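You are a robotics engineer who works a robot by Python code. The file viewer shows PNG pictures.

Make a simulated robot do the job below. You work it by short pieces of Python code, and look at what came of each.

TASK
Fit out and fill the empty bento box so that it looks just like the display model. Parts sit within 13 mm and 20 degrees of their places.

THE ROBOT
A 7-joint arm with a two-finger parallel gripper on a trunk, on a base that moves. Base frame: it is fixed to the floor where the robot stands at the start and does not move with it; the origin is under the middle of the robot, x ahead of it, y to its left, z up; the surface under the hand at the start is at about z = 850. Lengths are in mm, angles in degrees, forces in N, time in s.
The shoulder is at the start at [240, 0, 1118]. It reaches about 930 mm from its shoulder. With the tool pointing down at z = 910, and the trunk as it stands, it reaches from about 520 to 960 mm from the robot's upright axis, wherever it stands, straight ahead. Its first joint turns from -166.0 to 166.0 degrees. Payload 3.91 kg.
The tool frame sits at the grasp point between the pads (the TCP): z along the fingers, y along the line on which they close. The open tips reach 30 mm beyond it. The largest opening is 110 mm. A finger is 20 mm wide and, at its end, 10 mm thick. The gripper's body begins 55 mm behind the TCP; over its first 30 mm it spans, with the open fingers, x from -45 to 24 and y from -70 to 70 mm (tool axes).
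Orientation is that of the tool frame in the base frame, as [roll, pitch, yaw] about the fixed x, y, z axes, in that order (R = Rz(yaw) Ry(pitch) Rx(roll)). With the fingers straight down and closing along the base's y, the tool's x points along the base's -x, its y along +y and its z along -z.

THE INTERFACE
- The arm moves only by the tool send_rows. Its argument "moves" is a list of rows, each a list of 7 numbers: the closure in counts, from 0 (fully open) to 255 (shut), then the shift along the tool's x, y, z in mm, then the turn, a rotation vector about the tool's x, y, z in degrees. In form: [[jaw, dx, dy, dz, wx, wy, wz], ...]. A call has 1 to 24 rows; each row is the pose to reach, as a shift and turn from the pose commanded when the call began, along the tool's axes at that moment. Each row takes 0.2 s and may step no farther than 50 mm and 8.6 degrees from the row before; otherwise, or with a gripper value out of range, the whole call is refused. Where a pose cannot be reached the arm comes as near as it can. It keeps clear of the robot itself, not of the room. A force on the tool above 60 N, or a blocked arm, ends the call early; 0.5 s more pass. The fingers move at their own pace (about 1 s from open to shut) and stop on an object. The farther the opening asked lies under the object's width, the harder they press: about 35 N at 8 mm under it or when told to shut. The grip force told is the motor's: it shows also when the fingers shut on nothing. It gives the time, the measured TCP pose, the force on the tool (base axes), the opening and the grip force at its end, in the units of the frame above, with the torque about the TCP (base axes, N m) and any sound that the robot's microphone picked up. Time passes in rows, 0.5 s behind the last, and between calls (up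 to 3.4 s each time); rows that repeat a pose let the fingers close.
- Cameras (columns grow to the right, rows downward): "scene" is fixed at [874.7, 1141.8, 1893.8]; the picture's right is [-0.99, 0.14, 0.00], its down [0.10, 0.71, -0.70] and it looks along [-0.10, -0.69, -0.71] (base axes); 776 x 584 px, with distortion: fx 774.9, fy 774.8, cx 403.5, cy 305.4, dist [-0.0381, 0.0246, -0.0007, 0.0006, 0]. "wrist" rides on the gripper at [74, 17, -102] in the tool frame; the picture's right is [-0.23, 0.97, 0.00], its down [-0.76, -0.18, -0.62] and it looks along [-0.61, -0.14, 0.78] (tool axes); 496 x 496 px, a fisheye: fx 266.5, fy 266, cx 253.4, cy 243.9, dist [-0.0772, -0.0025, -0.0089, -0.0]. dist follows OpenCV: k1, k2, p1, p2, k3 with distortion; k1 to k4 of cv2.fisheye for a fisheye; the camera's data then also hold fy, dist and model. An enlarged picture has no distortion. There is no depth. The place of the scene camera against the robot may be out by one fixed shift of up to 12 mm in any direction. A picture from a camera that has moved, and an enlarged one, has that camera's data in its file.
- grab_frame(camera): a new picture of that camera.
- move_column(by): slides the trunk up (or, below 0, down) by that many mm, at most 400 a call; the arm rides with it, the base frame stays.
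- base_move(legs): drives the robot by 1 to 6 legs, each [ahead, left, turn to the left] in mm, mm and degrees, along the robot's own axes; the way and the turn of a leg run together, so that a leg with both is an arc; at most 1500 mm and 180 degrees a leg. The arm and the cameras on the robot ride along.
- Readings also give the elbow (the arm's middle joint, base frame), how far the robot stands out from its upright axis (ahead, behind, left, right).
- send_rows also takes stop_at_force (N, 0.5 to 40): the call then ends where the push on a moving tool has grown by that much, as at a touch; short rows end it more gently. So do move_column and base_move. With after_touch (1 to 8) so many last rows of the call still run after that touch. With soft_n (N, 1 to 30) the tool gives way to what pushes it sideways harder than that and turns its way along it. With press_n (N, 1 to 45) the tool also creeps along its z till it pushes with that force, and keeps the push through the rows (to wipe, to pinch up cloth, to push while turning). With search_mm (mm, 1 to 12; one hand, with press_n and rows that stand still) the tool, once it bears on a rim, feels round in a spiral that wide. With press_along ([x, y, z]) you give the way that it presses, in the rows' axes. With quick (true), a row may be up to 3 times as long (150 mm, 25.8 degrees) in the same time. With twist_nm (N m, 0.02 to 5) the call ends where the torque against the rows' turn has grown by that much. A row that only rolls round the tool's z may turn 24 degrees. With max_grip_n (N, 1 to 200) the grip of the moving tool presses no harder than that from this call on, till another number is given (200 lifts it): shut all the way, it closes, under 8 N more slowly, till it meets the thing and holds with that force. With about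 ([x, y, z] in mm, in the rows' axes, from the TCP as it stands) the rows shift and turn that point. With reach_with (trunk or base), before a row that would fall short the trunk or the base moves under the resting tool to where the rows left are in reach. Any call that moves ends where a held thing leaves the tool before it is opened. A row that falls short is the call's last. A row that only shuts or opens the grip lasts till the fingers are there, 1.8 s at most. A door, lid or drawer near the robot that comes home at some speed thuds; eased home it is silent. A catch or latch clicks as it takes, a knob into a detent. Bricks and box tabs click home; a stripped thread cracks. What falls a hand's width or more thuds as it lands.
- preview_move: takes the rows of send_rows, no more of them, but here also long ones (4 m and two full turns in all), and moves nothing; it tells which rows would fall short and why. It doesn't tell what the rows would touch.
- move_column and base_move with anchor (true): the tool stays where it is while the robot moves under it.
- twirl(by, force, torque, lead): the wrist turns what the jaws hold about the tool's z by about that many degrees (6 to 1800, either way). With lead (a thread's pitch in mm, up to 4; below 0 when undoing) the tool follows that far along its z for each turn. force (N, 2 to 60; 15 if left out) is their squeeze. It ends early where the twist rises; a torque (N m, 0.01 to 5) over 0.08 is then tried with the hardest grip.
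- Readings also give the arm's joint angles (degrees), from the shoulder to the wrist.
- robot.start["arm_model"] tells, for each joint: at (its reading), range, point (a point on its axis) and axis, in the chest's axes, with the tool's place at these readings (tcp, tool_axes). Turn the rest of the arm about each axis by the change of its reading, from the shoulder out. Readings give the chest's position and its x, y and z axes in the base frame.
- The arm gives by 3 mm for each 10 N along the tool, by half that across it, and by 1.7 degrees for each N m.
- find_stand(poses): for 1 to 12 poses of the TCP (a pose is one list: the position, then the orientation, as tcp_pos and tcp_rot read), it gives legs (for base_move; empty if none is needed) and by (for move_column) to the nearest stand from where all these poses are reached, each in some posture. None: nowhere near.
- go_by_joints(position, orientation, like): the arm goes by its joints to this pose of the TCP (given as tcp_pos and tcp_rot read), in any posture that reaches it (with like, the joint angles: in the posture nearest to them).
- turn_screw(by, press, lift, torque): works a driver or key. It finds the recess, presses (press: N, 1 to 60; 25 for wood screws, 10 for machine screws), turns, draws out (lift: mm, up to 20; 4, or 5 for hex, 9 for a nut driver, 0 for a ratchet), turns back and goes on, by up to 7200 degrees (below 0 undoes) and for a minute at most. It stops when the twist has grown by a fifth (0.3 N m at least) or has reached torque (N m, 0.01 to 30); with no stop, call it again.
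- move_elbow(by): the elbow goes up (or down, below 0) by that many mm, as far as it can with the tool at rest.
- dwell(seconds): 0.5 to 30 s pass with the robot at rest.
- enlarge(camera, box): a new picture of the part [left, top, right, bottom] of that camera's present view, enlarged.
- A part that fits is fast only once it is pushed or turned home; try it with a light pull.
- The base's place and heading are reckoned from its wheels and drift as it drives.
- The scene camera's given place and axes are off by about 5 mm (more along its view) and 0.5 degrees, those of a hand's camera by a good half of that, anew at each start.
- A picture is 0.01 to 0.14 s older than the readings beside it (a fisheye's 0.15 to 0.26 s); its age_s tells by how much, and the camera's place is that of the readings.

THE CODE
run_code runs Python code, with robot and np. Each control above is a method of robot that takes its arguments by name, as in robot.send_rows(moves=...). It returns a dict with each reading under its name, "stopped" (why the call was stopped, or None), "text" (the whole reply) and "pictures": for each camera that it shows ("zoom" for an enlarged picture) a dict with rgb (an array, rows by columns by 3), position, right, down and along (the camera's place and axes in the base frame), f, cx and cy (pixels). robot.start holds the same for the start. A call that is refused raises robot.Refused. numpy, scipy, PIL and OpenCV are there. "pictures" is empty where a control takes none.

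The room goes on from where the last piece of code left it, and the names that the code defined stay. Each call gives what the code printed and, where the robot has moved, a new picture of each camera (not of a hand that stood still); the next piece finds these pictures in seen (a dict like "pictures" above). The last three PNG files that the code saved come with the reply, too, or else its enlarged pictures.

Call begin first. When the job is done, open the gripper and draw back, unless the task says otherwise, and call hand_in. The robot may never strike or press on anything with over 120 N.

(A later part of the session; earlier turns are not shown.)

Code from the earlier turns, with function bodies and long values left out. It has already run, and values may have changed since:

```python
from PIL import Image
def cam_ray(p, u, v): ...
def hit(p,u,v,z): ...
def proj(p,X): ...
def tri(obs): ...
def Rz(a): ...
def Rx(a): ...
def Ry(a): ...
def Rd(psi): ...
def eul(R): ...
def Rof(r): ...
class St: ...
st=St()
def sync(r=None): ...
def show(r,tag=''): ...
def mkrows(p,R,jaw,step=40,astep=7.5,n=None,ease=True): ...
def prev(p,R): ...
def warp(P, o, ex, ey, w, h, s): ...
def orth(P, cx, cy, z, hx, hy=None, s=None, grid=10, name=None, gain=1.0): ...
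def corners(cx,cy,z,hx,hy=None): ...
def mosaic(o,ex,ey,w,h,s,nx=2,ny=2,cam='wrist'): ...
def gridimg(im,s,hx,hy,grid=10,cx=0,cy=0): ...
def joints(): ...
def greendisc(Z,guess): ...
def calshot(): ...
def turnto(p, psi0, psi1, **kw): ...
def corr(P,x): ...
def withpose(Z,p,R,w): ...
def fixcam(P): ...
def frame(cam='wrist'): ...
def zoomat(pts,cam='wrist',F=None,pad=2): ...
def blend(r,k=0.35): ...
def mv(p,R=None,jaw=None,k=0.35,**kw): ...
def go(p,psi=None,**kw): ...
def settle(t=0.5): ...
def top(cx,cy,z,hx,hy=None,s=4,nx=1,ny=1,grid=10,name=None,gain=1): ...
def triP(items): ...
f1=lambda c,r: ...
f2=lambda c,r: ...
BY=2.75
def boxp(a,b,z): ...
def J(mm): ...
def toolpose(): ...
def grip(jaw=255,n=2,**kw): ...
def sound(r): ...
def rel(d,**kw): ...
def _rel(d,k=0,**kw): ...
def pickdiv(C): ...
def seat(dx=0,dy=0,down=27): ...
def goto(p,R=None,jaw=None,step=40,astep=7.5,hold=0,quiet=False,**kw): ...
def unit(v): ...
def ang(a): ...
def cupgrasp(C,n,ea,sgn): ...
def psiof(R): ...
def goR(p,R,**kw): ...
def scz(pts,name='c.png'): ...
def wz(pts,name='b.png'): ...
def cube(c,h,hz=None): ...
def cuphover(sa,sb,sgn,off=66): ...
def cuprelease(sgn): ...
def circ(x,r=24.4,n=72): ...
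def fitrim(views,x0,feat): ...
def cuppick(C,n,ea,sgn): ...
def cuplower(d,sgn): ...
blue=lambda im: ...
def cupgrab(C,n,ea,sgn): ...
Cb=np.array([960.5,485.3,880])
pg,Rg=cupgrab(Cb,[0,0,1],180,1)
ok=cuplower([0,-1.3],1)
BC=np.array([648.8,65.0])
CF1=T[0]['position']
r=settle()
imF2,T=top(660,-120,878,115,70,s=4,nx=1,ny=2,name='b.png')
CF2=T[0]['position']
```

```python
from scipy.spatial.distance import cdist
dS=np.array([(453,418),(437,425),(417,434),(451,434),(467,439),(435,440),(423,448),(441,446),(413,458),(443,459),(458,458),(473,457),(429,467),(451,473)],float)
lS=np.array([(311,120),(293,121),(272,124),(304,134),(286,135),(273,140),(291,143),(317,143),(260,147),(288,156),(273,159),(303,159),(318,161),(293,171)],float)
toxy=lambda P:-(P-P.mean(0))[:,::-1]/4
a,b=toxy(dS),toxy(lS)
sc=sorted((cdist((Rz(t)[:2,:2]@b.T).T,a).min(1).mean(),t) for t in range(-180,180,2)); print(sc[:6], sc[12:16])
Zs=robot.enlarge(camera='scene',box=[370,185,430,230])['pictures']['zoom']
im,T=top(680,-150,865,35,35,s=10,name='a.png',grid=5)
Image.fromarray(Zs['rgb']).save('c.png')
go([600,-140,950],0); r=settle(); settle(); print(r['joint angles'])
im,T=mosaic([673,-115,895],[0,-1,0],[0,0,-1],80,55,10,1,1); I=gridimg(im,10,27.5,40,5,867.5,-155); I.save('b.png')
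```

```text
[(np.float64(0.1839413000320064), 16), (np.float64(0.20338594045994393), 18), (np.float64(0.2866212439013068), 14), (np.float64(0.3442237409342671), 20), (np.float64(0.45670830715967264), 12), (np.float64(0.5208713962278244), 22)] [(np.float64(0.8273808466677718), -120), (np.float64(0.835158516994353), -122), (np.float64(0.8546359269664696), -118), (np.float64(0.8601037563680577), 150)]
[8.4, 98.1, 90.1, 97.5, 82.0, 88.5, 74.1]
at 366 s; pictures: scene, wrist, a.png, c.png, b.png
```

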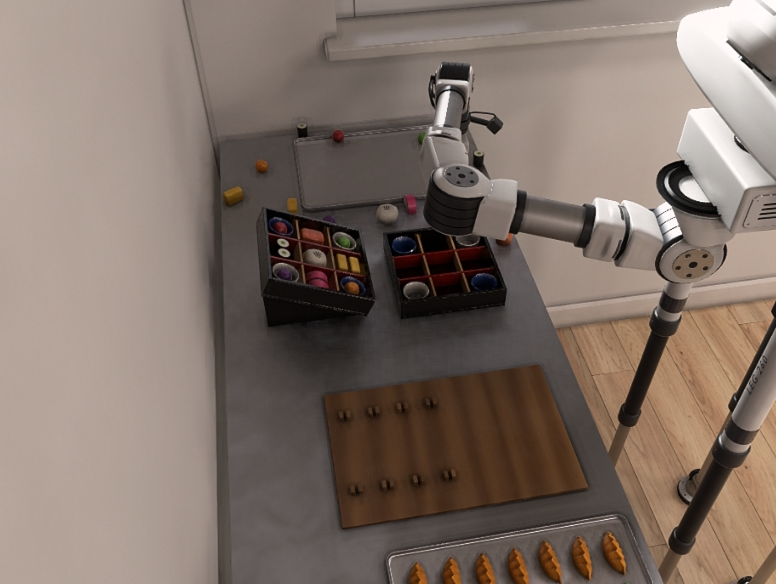

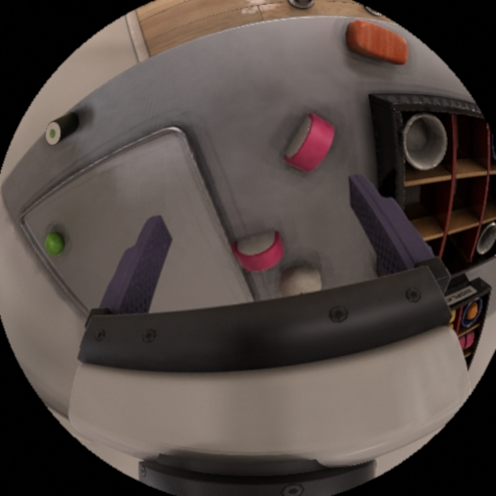

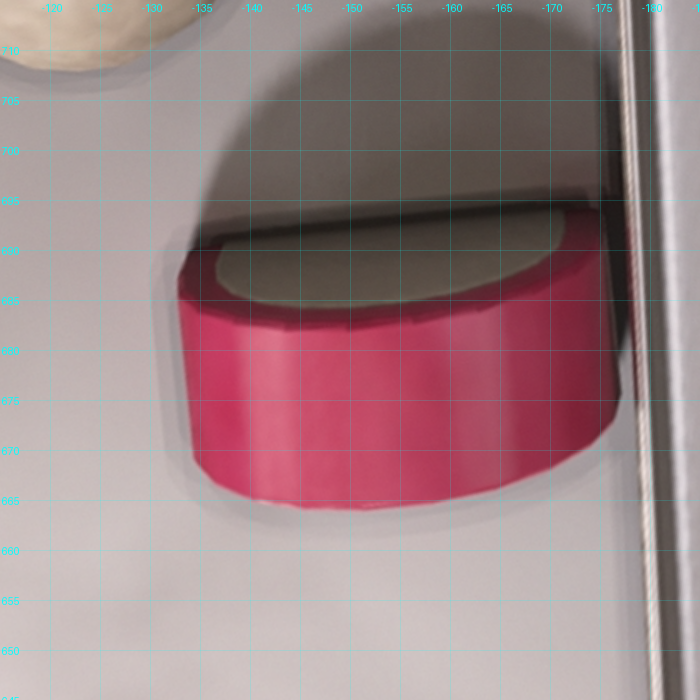

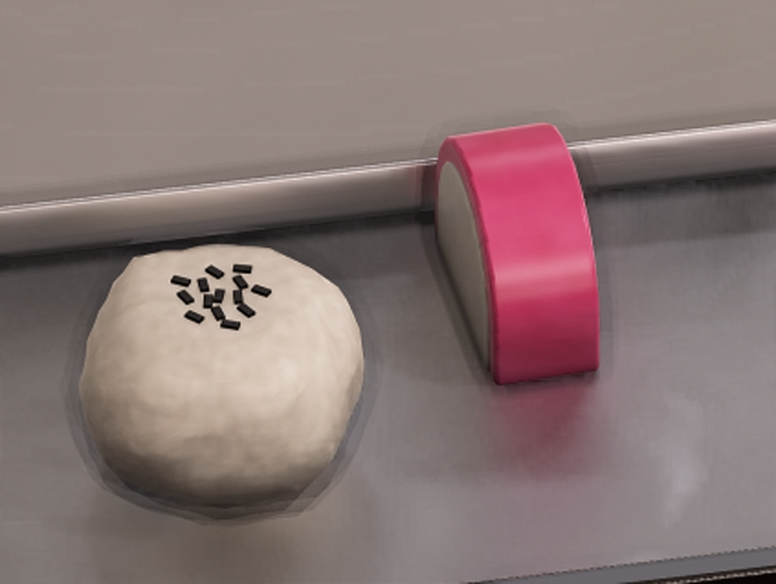

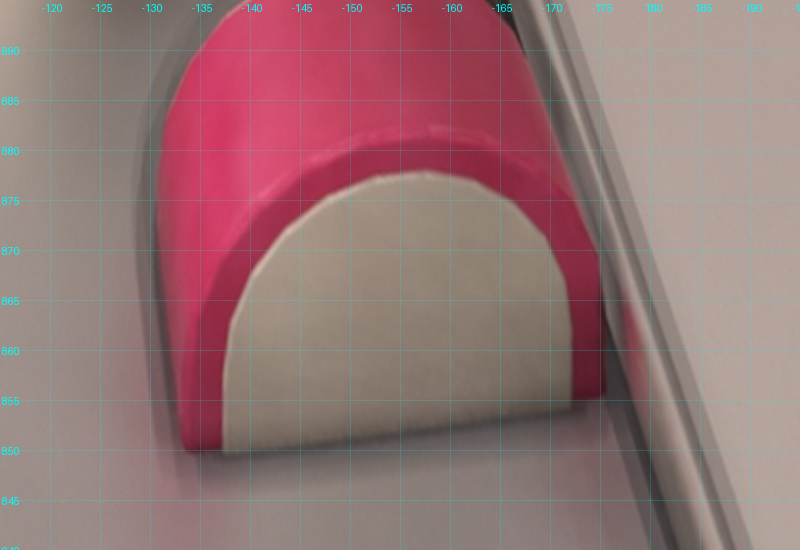

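```python
go([620,-152,930],0,jaw=J(10)); grip(J(10),2)
r=mv([620,-152,888],step=10,stop_at_force=2,k=0); show(r)
r=mv([620,-152,872],step=1,stop_at_force=2,k=0); settle(); pt,Rt=toolpose(); print('touch',pt,st.last['force'])
r=rel([0,0,60],step=20)
RICE=np.array([733,-122.5])
go([RICE[0],RICE[1],960],28.5,jaw=J(62)); go([RICE[0],RICE[1],930],28.5,step=15); r=settle(); show(r); print(toolpose()[0])
im,T=top(RICE[0],RICE[1],869,40,s=9,name='a.png',grid=5); print(T[0]['position'])
scz(cube([RICE[0]-6,RICE[1],885],40,35));
```

```text
grip t 367.6 p [618.3, -151.5, 930.1] rot [179.8, -0.2, 179.9] F [-0.7, 0.6, -0.1] gap 10.3 gf 0.1 stop None
 t 369.7 p [619.8, -152.3, 887.5] rot [179.8, -0.2, 179.9] F [0.8, -0.2, 0.0] gap 10.3 gf 0.0 stop None
STOP t 372.6 p [621.2, -152.4, 880.3] rot [179.8, -0.1, 179.9] F [-0.3, 0.3, -0.6] gap 10.3 gf 0.0 stop stopped in row 12: the force on the tool changed by as much as was asked; the commanded pose now lies on the row's line, as far along as the tool got
touch [ 621.74 -152.54  880.3 ] [0.0, -0.8, 0.1]
 t 374.2 p [620.3, -153.4, 940.2] rot [179.8, -0.1, 179.9] F [-0.1, -0.1, -0.3] gap 10.3 gf 0.1 stop None
 t 376.7 p [732.8, -123.1, 931.5] rot [-179.8, -0.1, -151.3] F [0.0, -0.3, 0.2] gap 61.9 gf 0.2 stop None
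[ 732.66 -122.55  930.21]
[ 659.31 -144.44 1032.52]
at 377 s; pictures: scene, wrist, a.png, c.png
```

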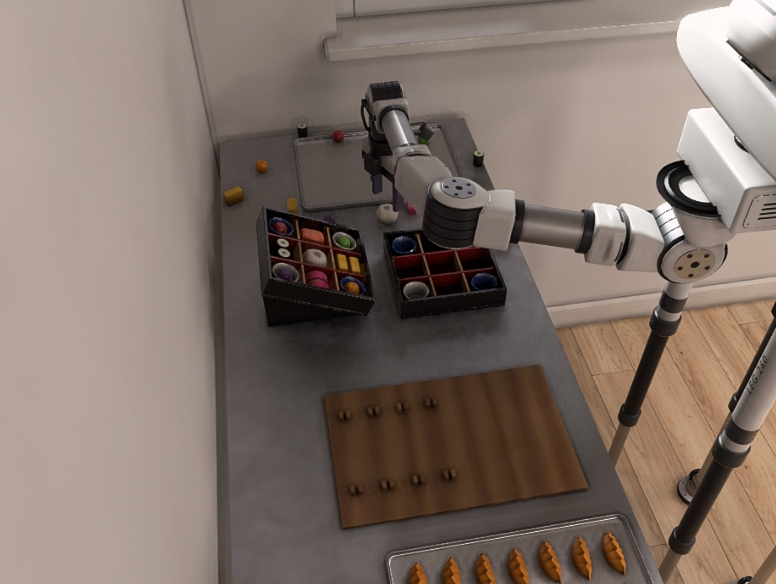

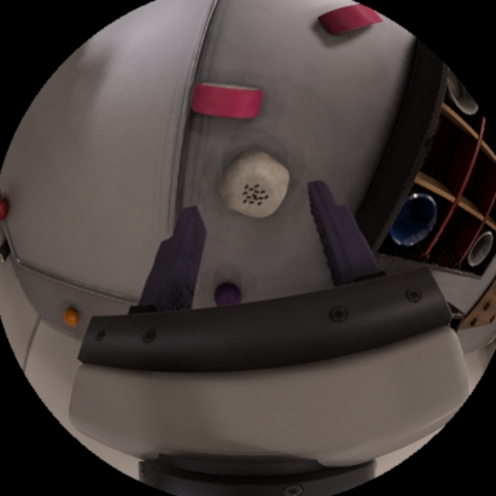

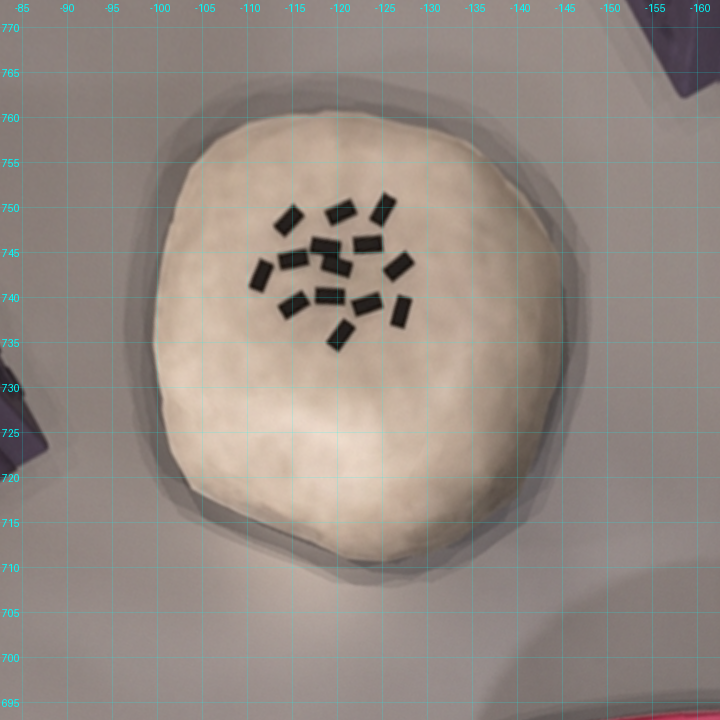

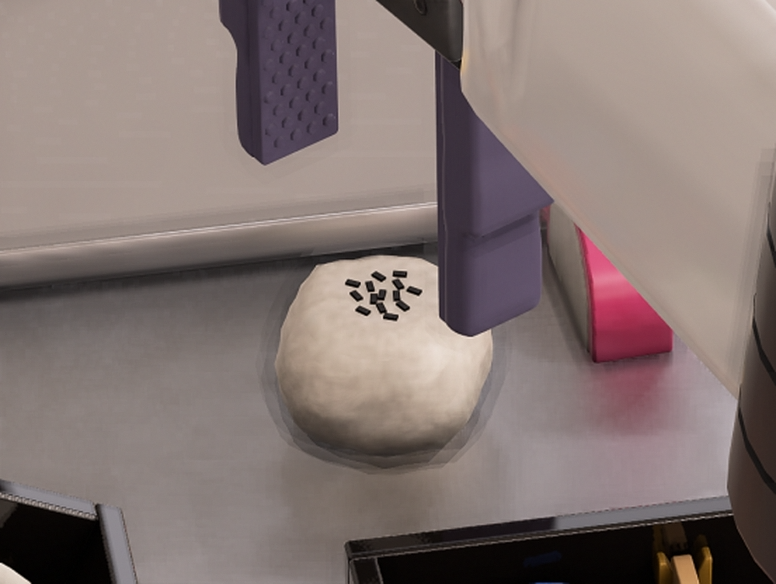

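```python
def pick(xy,z,psi,force=8,lift=980,w=None,n=8):
    r=mv([xy[0],xy[1],z],Rd(psi),step=5,stop_at_force=3,k=0); show(r); assert not r['stopped']
    r=grip(255,n,max_grip_n=force); sound(r); 
    g=r['finger_gap']; r=grip(255,2)
    while abs(r['finger_gap']-g)>0.4 or r['grip_force']<force*.5:
        g=r['finger_gap']; r=grip(255,3)
        if g<2: break
    pt,Rt=toolpose(); print('grasp',pt)
    if w: assert abs(r['finger_gap']-w)<5
    r=rel([0,0,15],step=5)
    r=mv([st.p[0],st.p[1],lift],step=20); show(r)
    return pt
pg=pick([733.8,-122.4],898,28.5,8,w=44)
go(boxp(0,0,980),BY+45,step=30)
go(boxp(0,0,943),BY+45,step=15); r=settle(); show(r); pt,Rt=toolpose(); print(pt-boxp(0,0,943))
im,T=top(BC[0],BC[1],887,50,s=8,name='a.png',grid=5); print(T[0]['position'])
scz(cube(boxp(0,0,895),45,35));
```

```text
t 378.5 p [733.5, -121.0, 898.4] rot [-179.9, -0.1, -151.3] F [-0.4, 0.3, 0.3] gap 61.9 gf 0.1 stop None
grip t 381.7 p [733.5, -121.0, 898.4] rot [-179.6, 0.2, -151.6] F [0.0, 0.6, 0.0] gap 45.6 gf 6.4 stop None
  >> mean force: [0.04, 0.02, 0.04]
grip t 382.2 p [733.5, -121.0, 898.4] rot [-179.6, 0.2, -151.6] F [0.5, -0.1, -0.3] gap 45.6 gf 6.9 stop None
grasp [ 733.48 -120.83  898.97]
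 t 383.5 p [732.6, -121.9, 913.6] rot [-179.6, 0.2, -151.6] F [0.9, -1.1, -0.7] gap 45.6 gf 6.9 stop None
 t 384.7 p [732.0, -120.8, 980.1] rot [-179.6, 0.2, -151.6] F [-0.5, 0.1, -0.3] gap 45.6 gf 6.7 stop None
 t 388.0 p [647.2, 65.4, 940.5] rot [-180.0, 0.2, -132.1] F [-0.2, -0.4, -0.8] gap 45.6 gf 6.3 stop None
[-1.37  0.25 -2.68]
[ 585.21   19.78 1042.25]
at 388 s; pictures: scene, wrist, a.png, c.png
```

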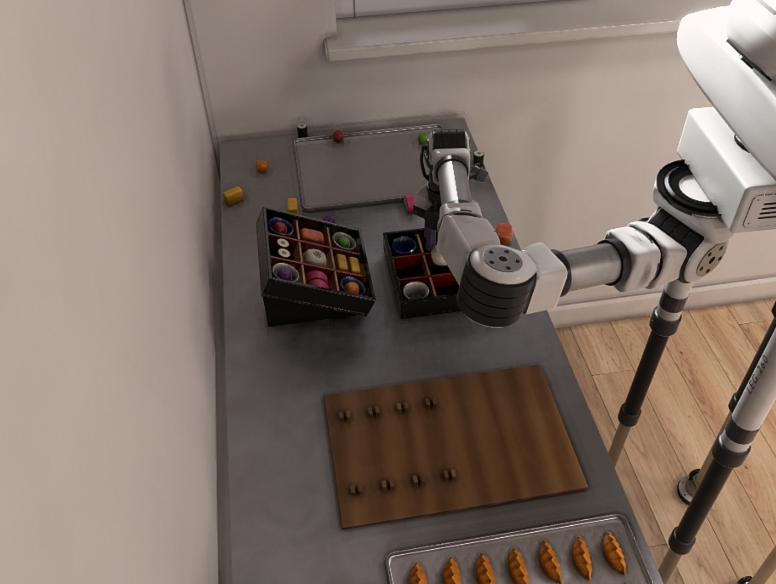

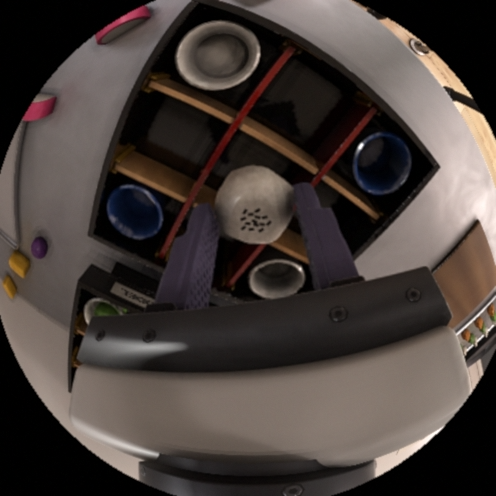

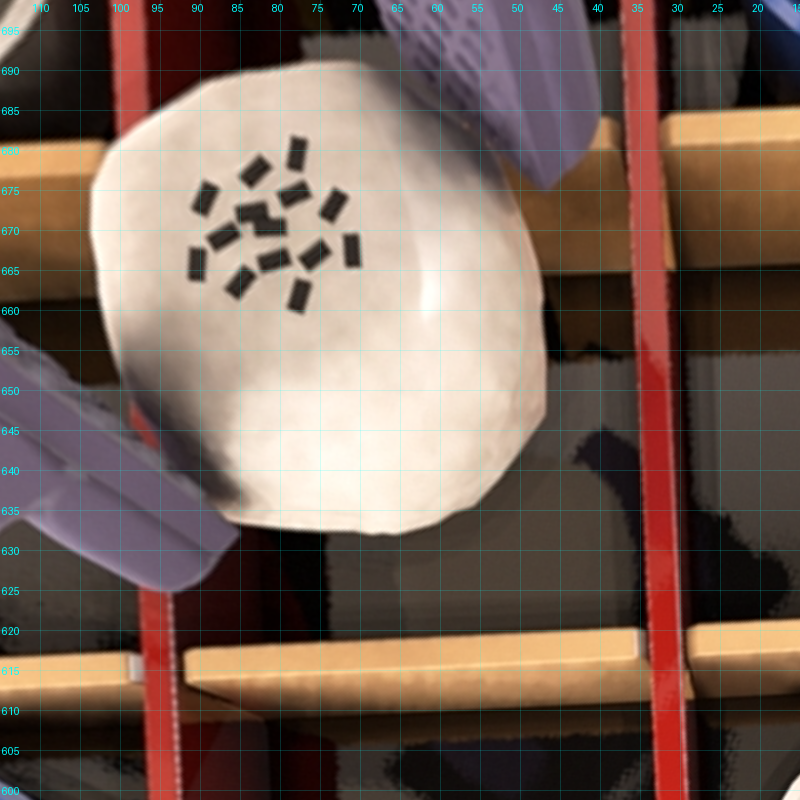

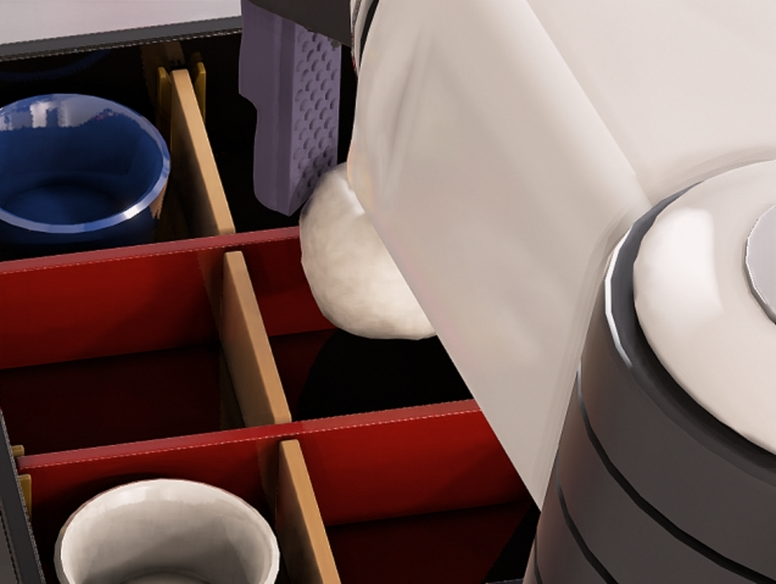

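```python
r=rel([0.5,0.3,-18],step=4,stop_at_force=2.5)
if not r['stopped']: r=rel([0,0,-22],step=1.2,stop_at_force=2.5)
settle(); pt,Rt=toolpose(); print(pt, st.last['force'],st.last['torque'])
im,T=top(BC[0],BC[1],887,50,s=8,name='a.png',grid=5); print(T[0]['position'])
scz(cube(boxp(0,0,885),45,35));
```

```text
t 389.4 p [649.3, 65.3, 924.2] rot [-180.0, 0.2, -132.1] F [0.4, 0.3, 0.1] gap 45.6 gf 7.0 stop None
STOP t 391.9 p [649.7, 65.0, 916.7] rot [-180.0, 0.2, -132.1] F [0.0, 0.6, -0.3] gap 45.6 gf 6.4 stop stopped in row 10: the force on the tool changed by as much as was asked; the commanded pose now lies on the row's line, as far along as the tool got
 t 391.9 p [649.7, 65.0, 916.7] rot [-180.0, 0.2, -132.1] F [0.0, 0.6, -0.3] gap 45.6 gf 6.4 stop stopped in row 10: the force on the tool changed by as much as was asked; the commanded pose now lies on the row's line, as far along as the tool got
  >> stopped in row 10: the force on the tool changed by as much as was asked; the commanded pose now lies on the row's line, as far along as the tool got
[649.97  65.7  916.23] [-0.3, 0.2, -0.9] [0.01, -0.02, 0.01]
[ 587.76   20.33 1018.2 ]
at 392 s; pictures: scene, wrist, a.png, c.png
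```

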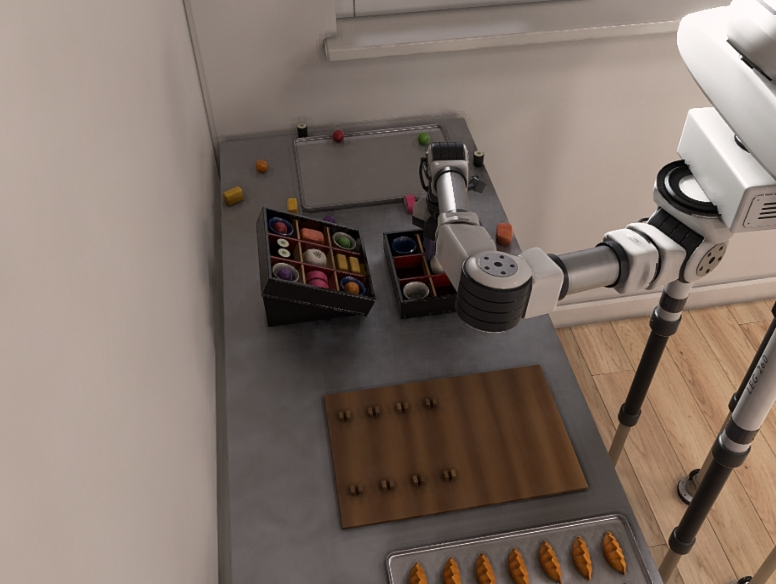

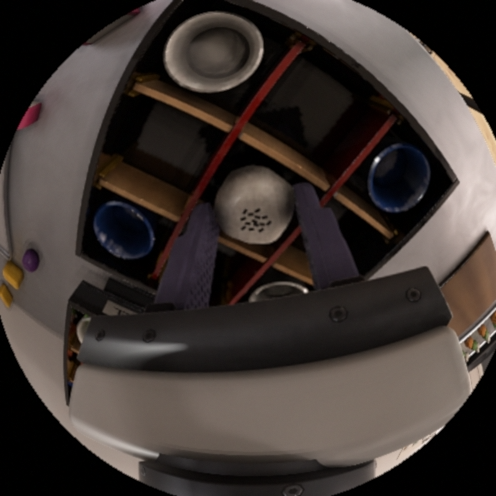

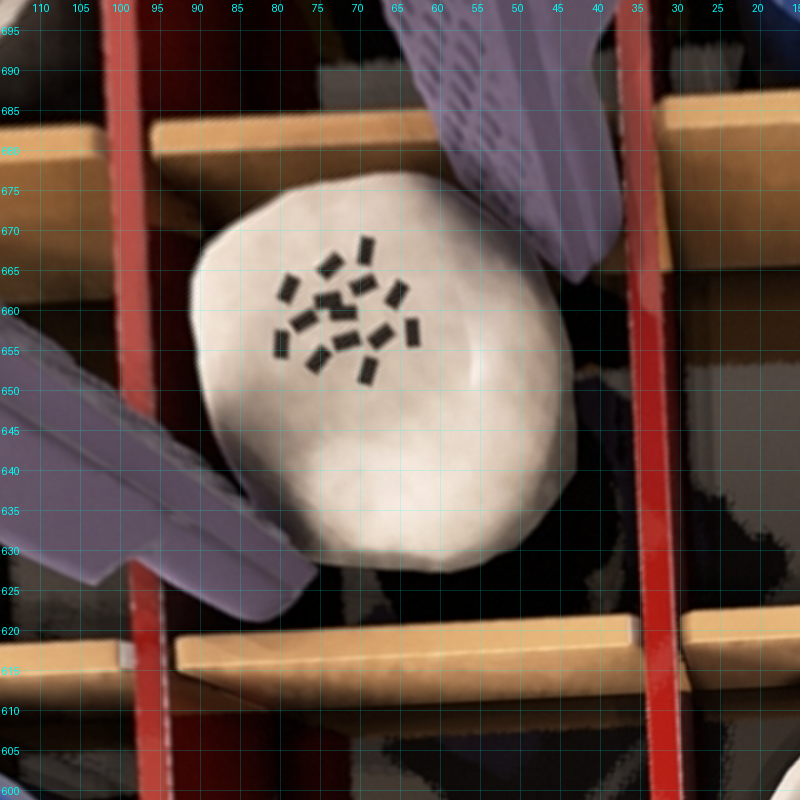

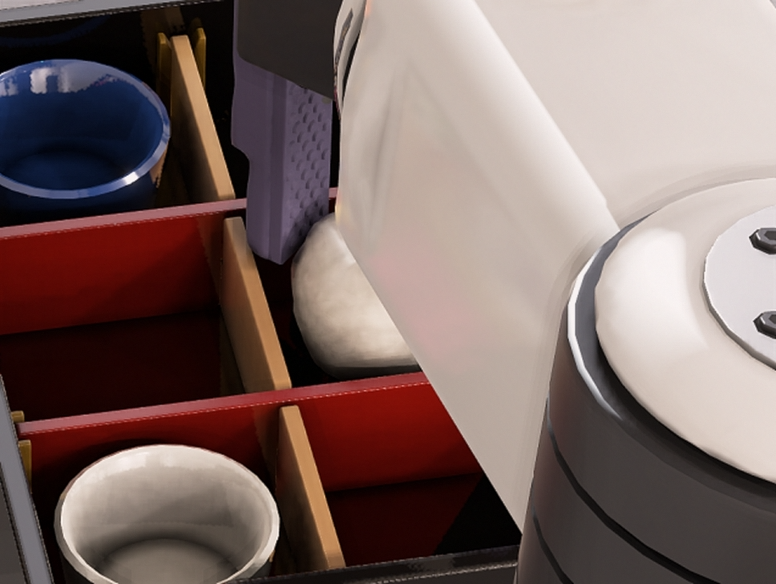

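```python
r0=settle(1.5); print(r0['force'],r0['torque'])
r=rel([0,0,-1.5],step=0.5,hold=2); r=settle(1.5); print(r['force'],r['torque'])
r=rel([0,0,2.5],step=1,hold=1)
```

```text
[-0.4, -0.2, 0.2] [0.01, -0.01, -0.02]
 t 395.0 p [649.6, 65.0, 916.6] rot [-180.0, 0.3, -132.1] F [0.6, 0.5, 4.2] gap 45.6 gf 6.2 stop None
  >> mean force: [0.42, -0.01, 4.77]
[-0.6, 0.2, 4.0] [0.05, 0.04, -0.01]
 t 397.4 p [649.7, 65.5, 917.3] rot [-180.0, 0.2, -132.1] F [0.5, -0.8, -0.3] gap 45.6 gf 6.0 stop None
at 397 s; pictures: scene, wrist
```

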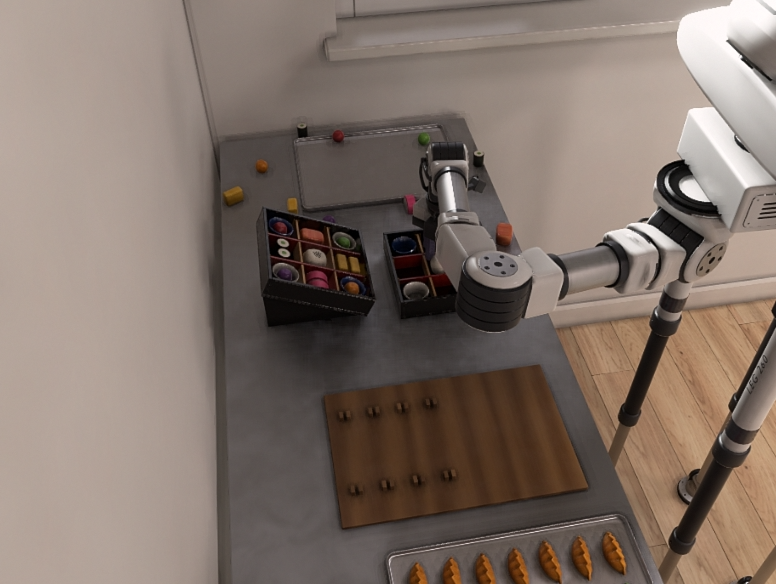

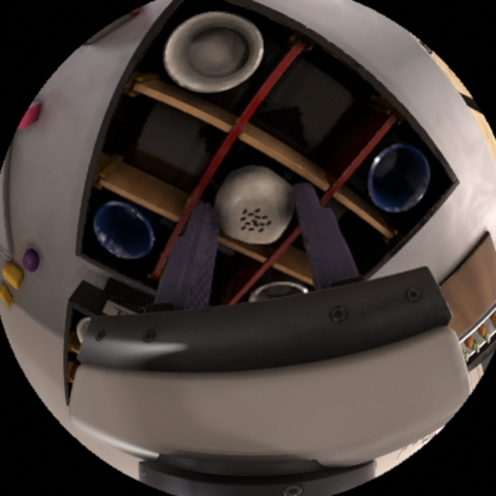

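```python
r=rel([0,0,30],step=10)
go(boxp(0,0,980),BY+45)
go([730,-110,980],BY+45,step=30)
go([730,-110,908],BY+45,step=15)
r=mv([730,-110,895],step=1.2,stop_at_force=2,k=0); settle(); pt,Rt=toolpose(); print(pt)
r=grip(J(56),3,max_grip_n=200)
r=rel([0,0,32],step=8); settle()
im,T=top(730,-110,869,40,s=9,name='a.png',grid=5); print(T[0]['position'],toolpose()[0])
```

```text
t 398.5 p [648.5, 65.2, 946.4] rot [180.0, 0.2, -132.2] F [-0.3, -0.4, -0.7] gap 45.6 gf 6.2 stop None
STOP t 404.7 p [728.6, -110.2, 897.9] rot [-179.8, -0.1, -132.2] F [0.1, -0.4, 0.6] gap 45.6 gf 6.6 stop stopped in row 10: the force on the tool changed by as much as was asked; the commanded pose now lies on the row's line, as far along as the tool got
[ 730.29 -109.69  899.3 ]
grip t 406.2 p [730.2, -110.5, 899.0] rot [-179.9, -0.1, -132.2] F [0.0, 1.0, 0.1] gap 55.6 gf 0.0 stop None
 t 407.4 p [730.2, -109.0, 930.8] rot [-179.8, -0.1, -132.2] F [-0.5, 0.0, 0.4] gap 55.6 gf 0.1 stop None
[ 668.73 -153.71 1032.33] [ 730.66 -108.91  929.94]
at 408 s; pictures: scene, wrist, a.png
```

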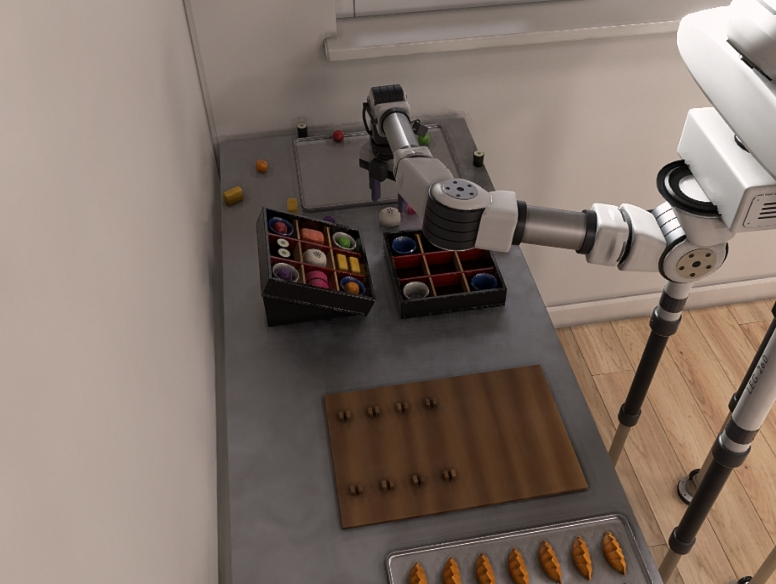

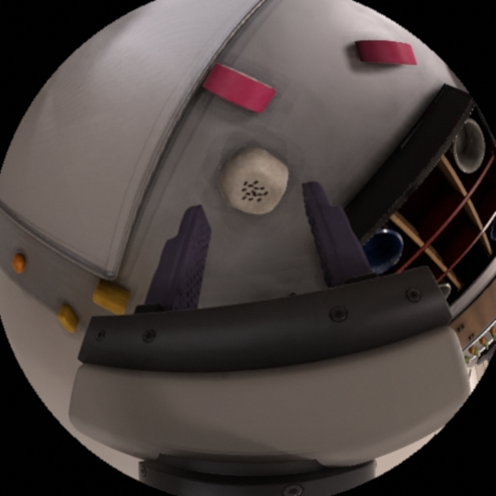

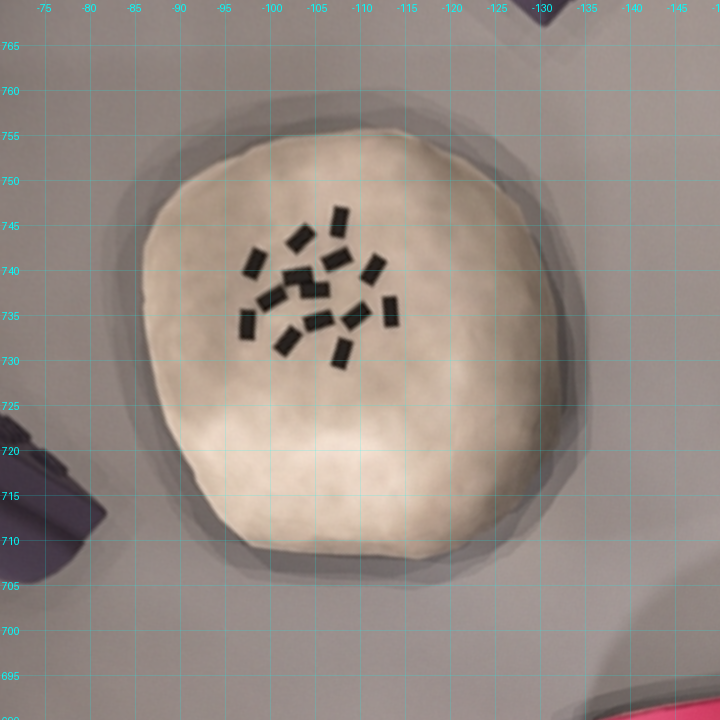

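```python
r=mv([730,-109.8,906],step=5,stop_at_force=3,k=0); show(r)
r=grip(255,10,max_grip_n=6); r=grip(255,2); print(toolpose()[0])
r=rel([0,0,6],step=2); r=settle(1); show(r)
scz(cube([730,-110,875],35,30)); wz(cube([730,-110,875],35,20));
```

```text
t 409.4 p [730.2, -110.1, 907.1] rot [-179.9, -0.1, -132.2] F [0.8, 0.5, -0.1] gap 55.6 gf 0.1 stop None
grip t 416.3 p [731.1, -109.4, 912.0] rot [-180.0, 0.0, -132.6] F [2.5, -1.3, 8.8] gap 0.0 gf 2.9 stop None
grip t 416.8 p [731.1, -109.4, 912.0] rot [-180.0, 0.0, -132.6] F [1.2, -1.9, 9.7] gap 0.0 gf 3.0 stop None
[ 731.67 -109.15  911.75]
 t 418.0 p [730.6, -108.6, 914.3] rot [179.9, 0.0, -132.5] F [0.7, -0.4, 0.4] gap 0.0 gf 3.2 stop None
 t 419.0 p [730.6, -108.7, 914.2] rot [179.9, 0.0, -132.5] F [-0.2, -0.3, -0.8] gap 0.0 gf 2.6 stop None
at 419 s; pictures: scene, wrist, c.png, b.png
```

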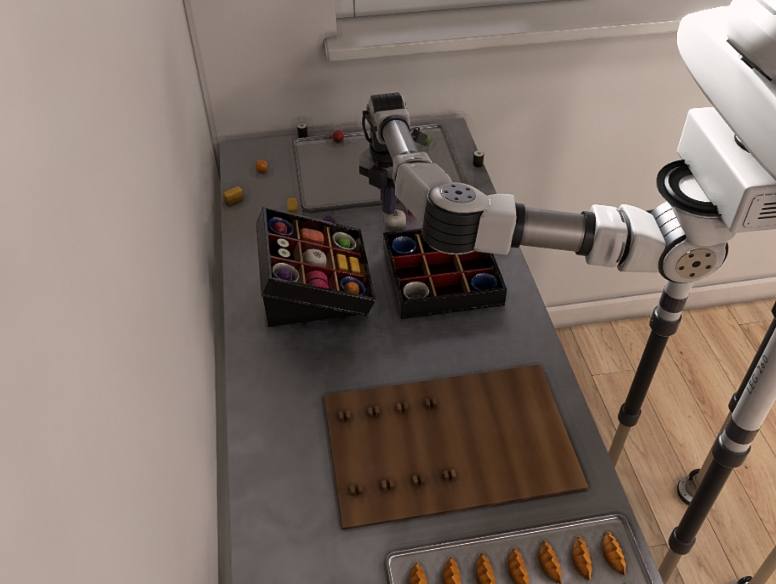

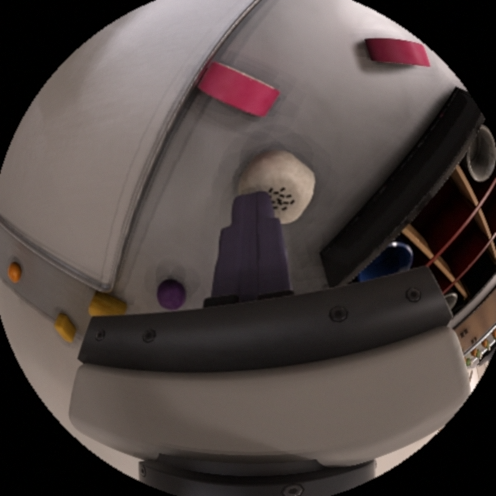

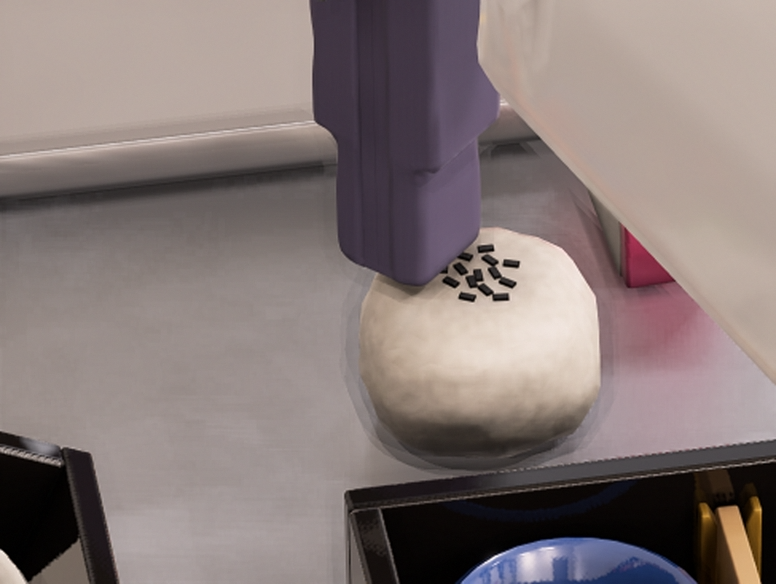

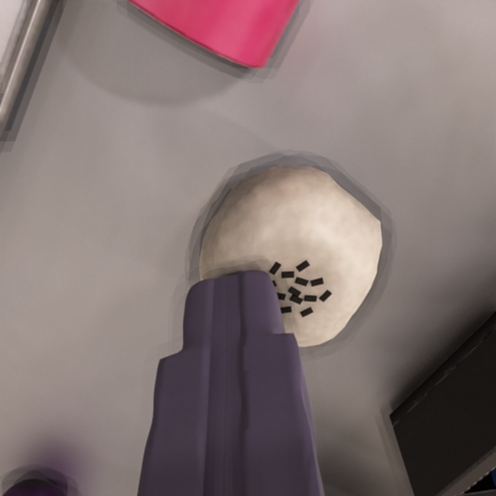

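```python
r=rel([0,0,18],step=6)
r=grip(J(62),3,max_grip_n=200)
go([724,-103,932],BY+45); settle(); settle()
im,T=top(724,-103,869,40,s=9,name='a.png',grid=5); print(T[0]['position'],toolpose()[0])
```

```text
t 420.0 p [731.3, -108.9, 929.4] rot [179.9, -0.1, -132.5] F [-0.8, -0.3, 0.4] gap 0.0 gf 3.3 stop None
grip t 421.6 p [731.3, -108.9, 929.4] rot [179.9, -0.1, -132.5] F [0.4, 0.2, 0.3] gap 61.7 gf 0.1 stop None
[ 664.34 -147.32 1034.71] [ 726.23 -102.54  932.28]
at 423 s; pictures: scene, wrist, a.png
```

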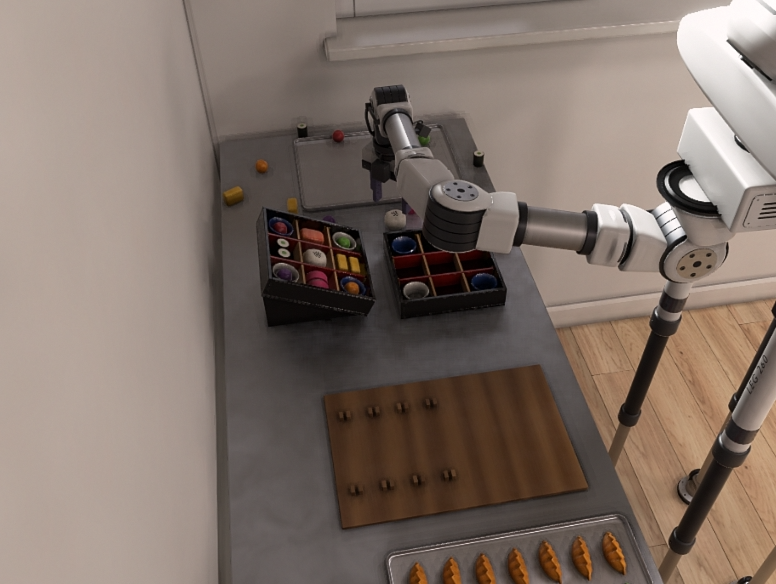

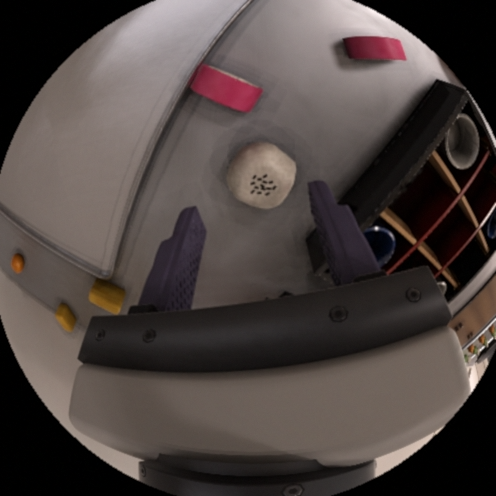

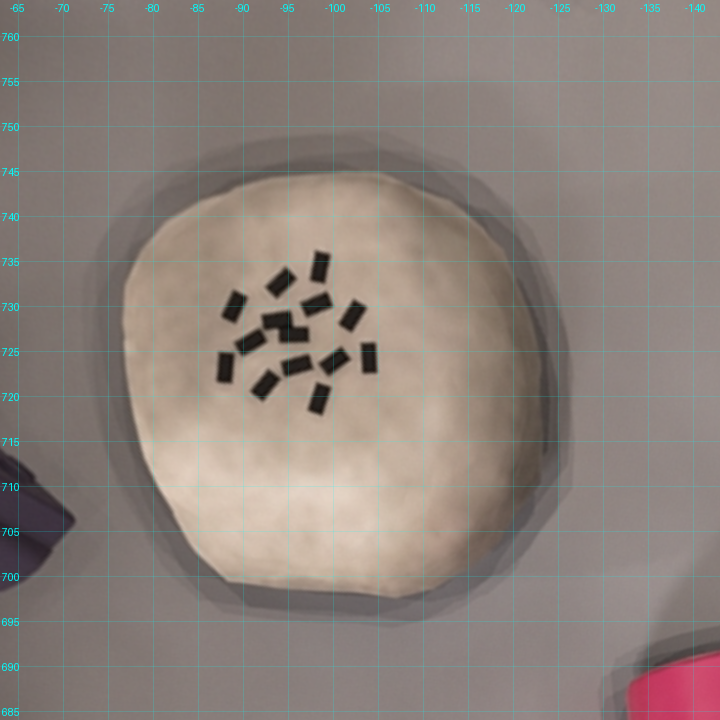

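```python
go([720,-101.3,930],BY+45)
pg=pick([720,-101.3],899.5,BY+45,6,w=45)
go(boxp(0,0,980),BY+45,step=30)
go(boxp(0,0,943),BY+45,step=15); r=settle(); pt,Rt=toolpose(); e=boxp(0,0,943)-pt; print(e)
r=rel([e[0]*.7,e[1]*.7,-20],step=4,stop_at_force=2.5)
if not r['stopped']: r=rel([0,0,-20],step=1.2,stop_at_force=2.5)
settle(); pt,Rt=toolpose(); print(pt, st.last['force'],st.last['torque'])
wz(cube(boxp(0,0,885),45,15));
```

```text
t 425.6 p [720.3, -100.2, 900.1] rot [179.9, 0.0, -132.5] F [-0.3, 0.0, 0.1] gap 61.7 gf 0.1 stop None
grip t 429.4 p [719.8, -100.1, 900.1] rot [179.8, 0.0, -132.5] F [0.0, 0.8, -0.5] gap 45.0 gf 8.1 stop None
  >> mean force: [-0.13, -0.01, 0.07]
grip t 429.9 p [719.8, -100.1, 900.1] rot [179.8, 0.0, -132.5] F [-1.3, 0.0, 0.2] gap 45.0 gf 8.6 stop None
grasp [ 719.51 -100.03  900.54]
 t 431.2 p [719.0, -101.1, 916.8] rot [179.9, 0.0, -132.5] F [-0.8, -0.3, 0.3] gap 45.0 gf 8.6 stop None
 t 432.3 p [721.4, -101.7, 980.5] rot [179.9, -0.1, -132.5] F [0.3, 0.6, -0.6] gap 45.0 gf 8.5 stop None
[1.82 0.02 0.13]
 t 437.2 p [649.5, 66.6, 923.9] rot [179.8, -0.1, -132.4] F [-0.2, 0.2, -0.7] gap 45.0 gf 8.2 stop None
STOP t 439.6 p [650.1, 65.8, 915.5] rot [179.9, 0.0, -132.4] F [0.5, 0.7, -0.3] gap 45.0 gf 8.4 stop stopped in row 9: the force on the tool changed by as much as was asked; the commanded pose now lies on the row's line, as far along as the tool got
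 t 439.6 p [650.1, 65.8, 915.5] rot [179.9, 0.0, -132.4] F [0.5, 0.7, -0.3] gap 45.0 gf 8.4 stop stopped in row 9: the force on the tool changed by as much as was asked; the commanded pose now lies on the row's line, as far along as the tool got
  >> stopped in row 9: the force on the tool changed by as much as was asked; the commanded pose now lies on the row's line, as far along as the tool got
[650.75  66.43 915.47] [0.7, 1.2, 0.5] [0.0, -0.04, 0.03]
at 440 s; pictures: scene, wrist, b.png
```

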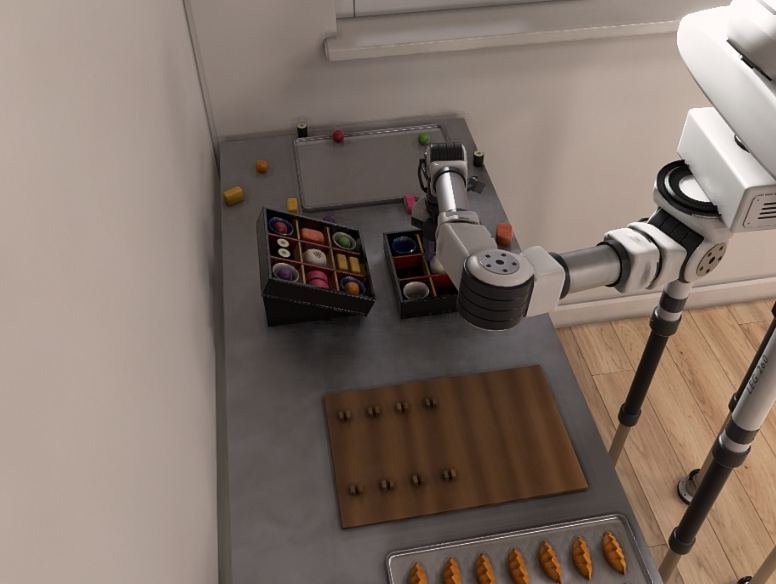

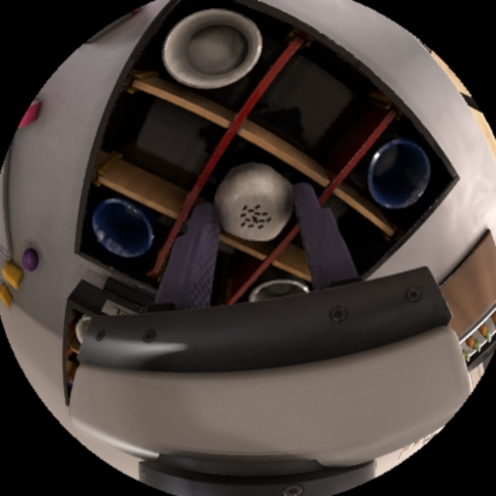

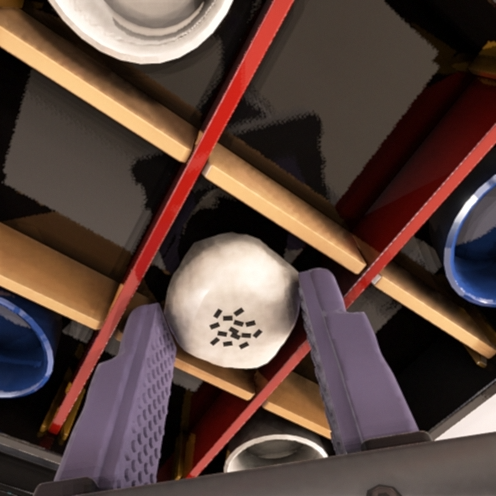

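```python
r=rel([-0.8,-0.5,1.8],step=1,hold=1)
r=grip(J(50),4); sound(r)
r=rel([0,0,30],step=10)
go([700,55,1000],0,jaw=J(90),max_grip_n=200); settle(); settle()
im,T=top(BC[0],BC[1],887,50,s=8,name='a.png',grid=5); print(T[0]['position'])
```

```text
t 441.0 p [649.3, 64.2, 916.0] rot [179.9, 0.0, -132.4] F [0.1, 0.0, -0.5] gap 45.0 gf 8.6 stop None
grip t 442.2 p [649.3, 64.2, 916.0] rot [179.9, 0.0, -132.0] F [-0.1, -0.8, 0.3] gap 50.0 gf 0.0 stop None
  >> mean force: [0.3, -0.22, -0.12]
 t 443.4 p [648.1, 64.4, 948.6] rot [179.9, -0.1, -132.0] F [0.7, 0.0, 0.1] gap 50.0 gf 0.2 stop None
[ 622.83   72.06 1101.88]
at 446 s; pictures: scene, wrist, a.png
```

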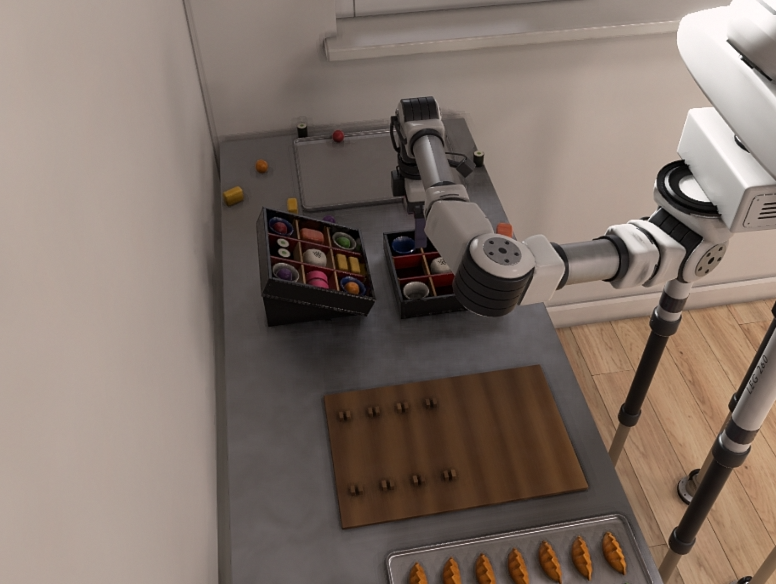

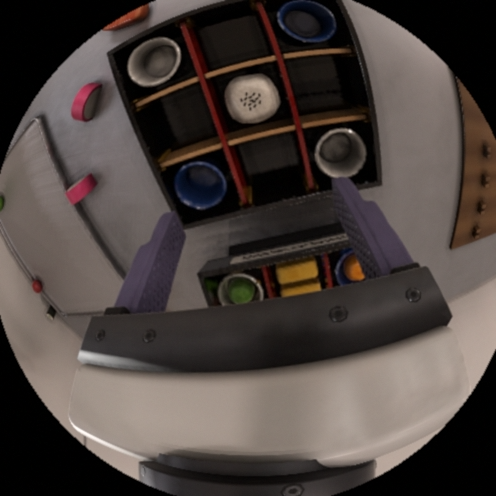

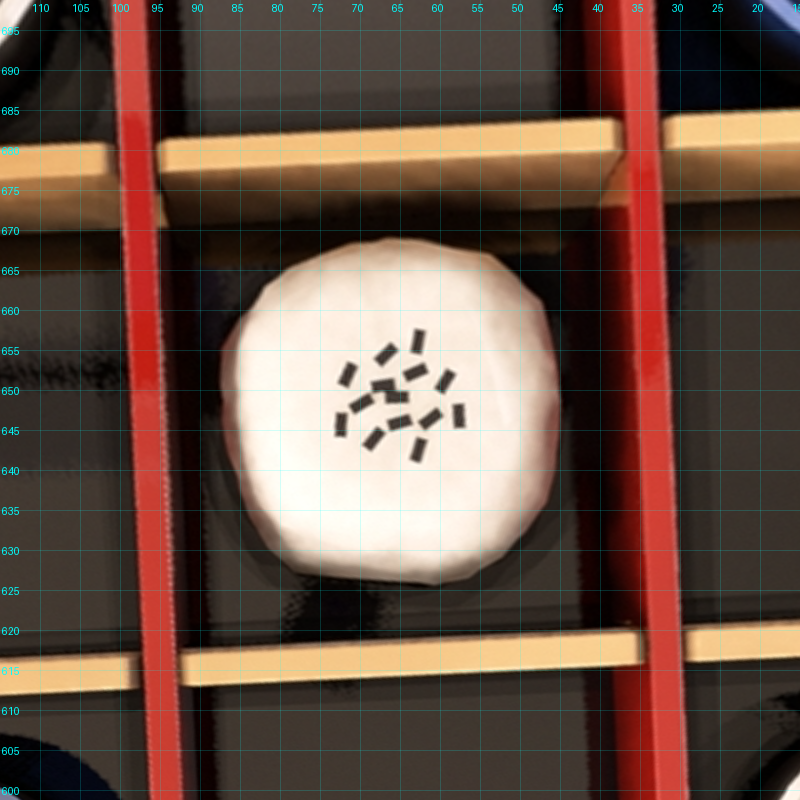

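```python
go([560,-40,990],0); r=settle(); settle(); print(r['joint angles'])
im,T=top(503,-22,872,45,s=8,name='a.png',grid=5); CS1=T[0]['position']; print(CS1)
go([520,-40,980],90); r=settle(); settle(); print(r['joint angles'])
im,T=top(503,-22,872,45,s=8,name='b.png',grid=5); CS2=T[0]['position']; print(CS2)
# display salmon for comparison
D=Image.open('disp.png').crop((570,310,830,570)).resize((650,650)); D.save('c.png')
```

```text
[-6.3, 103.5, 84.2, 118.5, 75.6, 88.5, 67.3]
[ 485.28  -23.39 1090.83]
[-4.1, 110.0, 88.2, 122.5, 72.0, 81.0, -27.4]
[ 506.58 -115.84 1082.38]
at 452 s; pictures: scene, wrist, a.png, b.png, c.png
```

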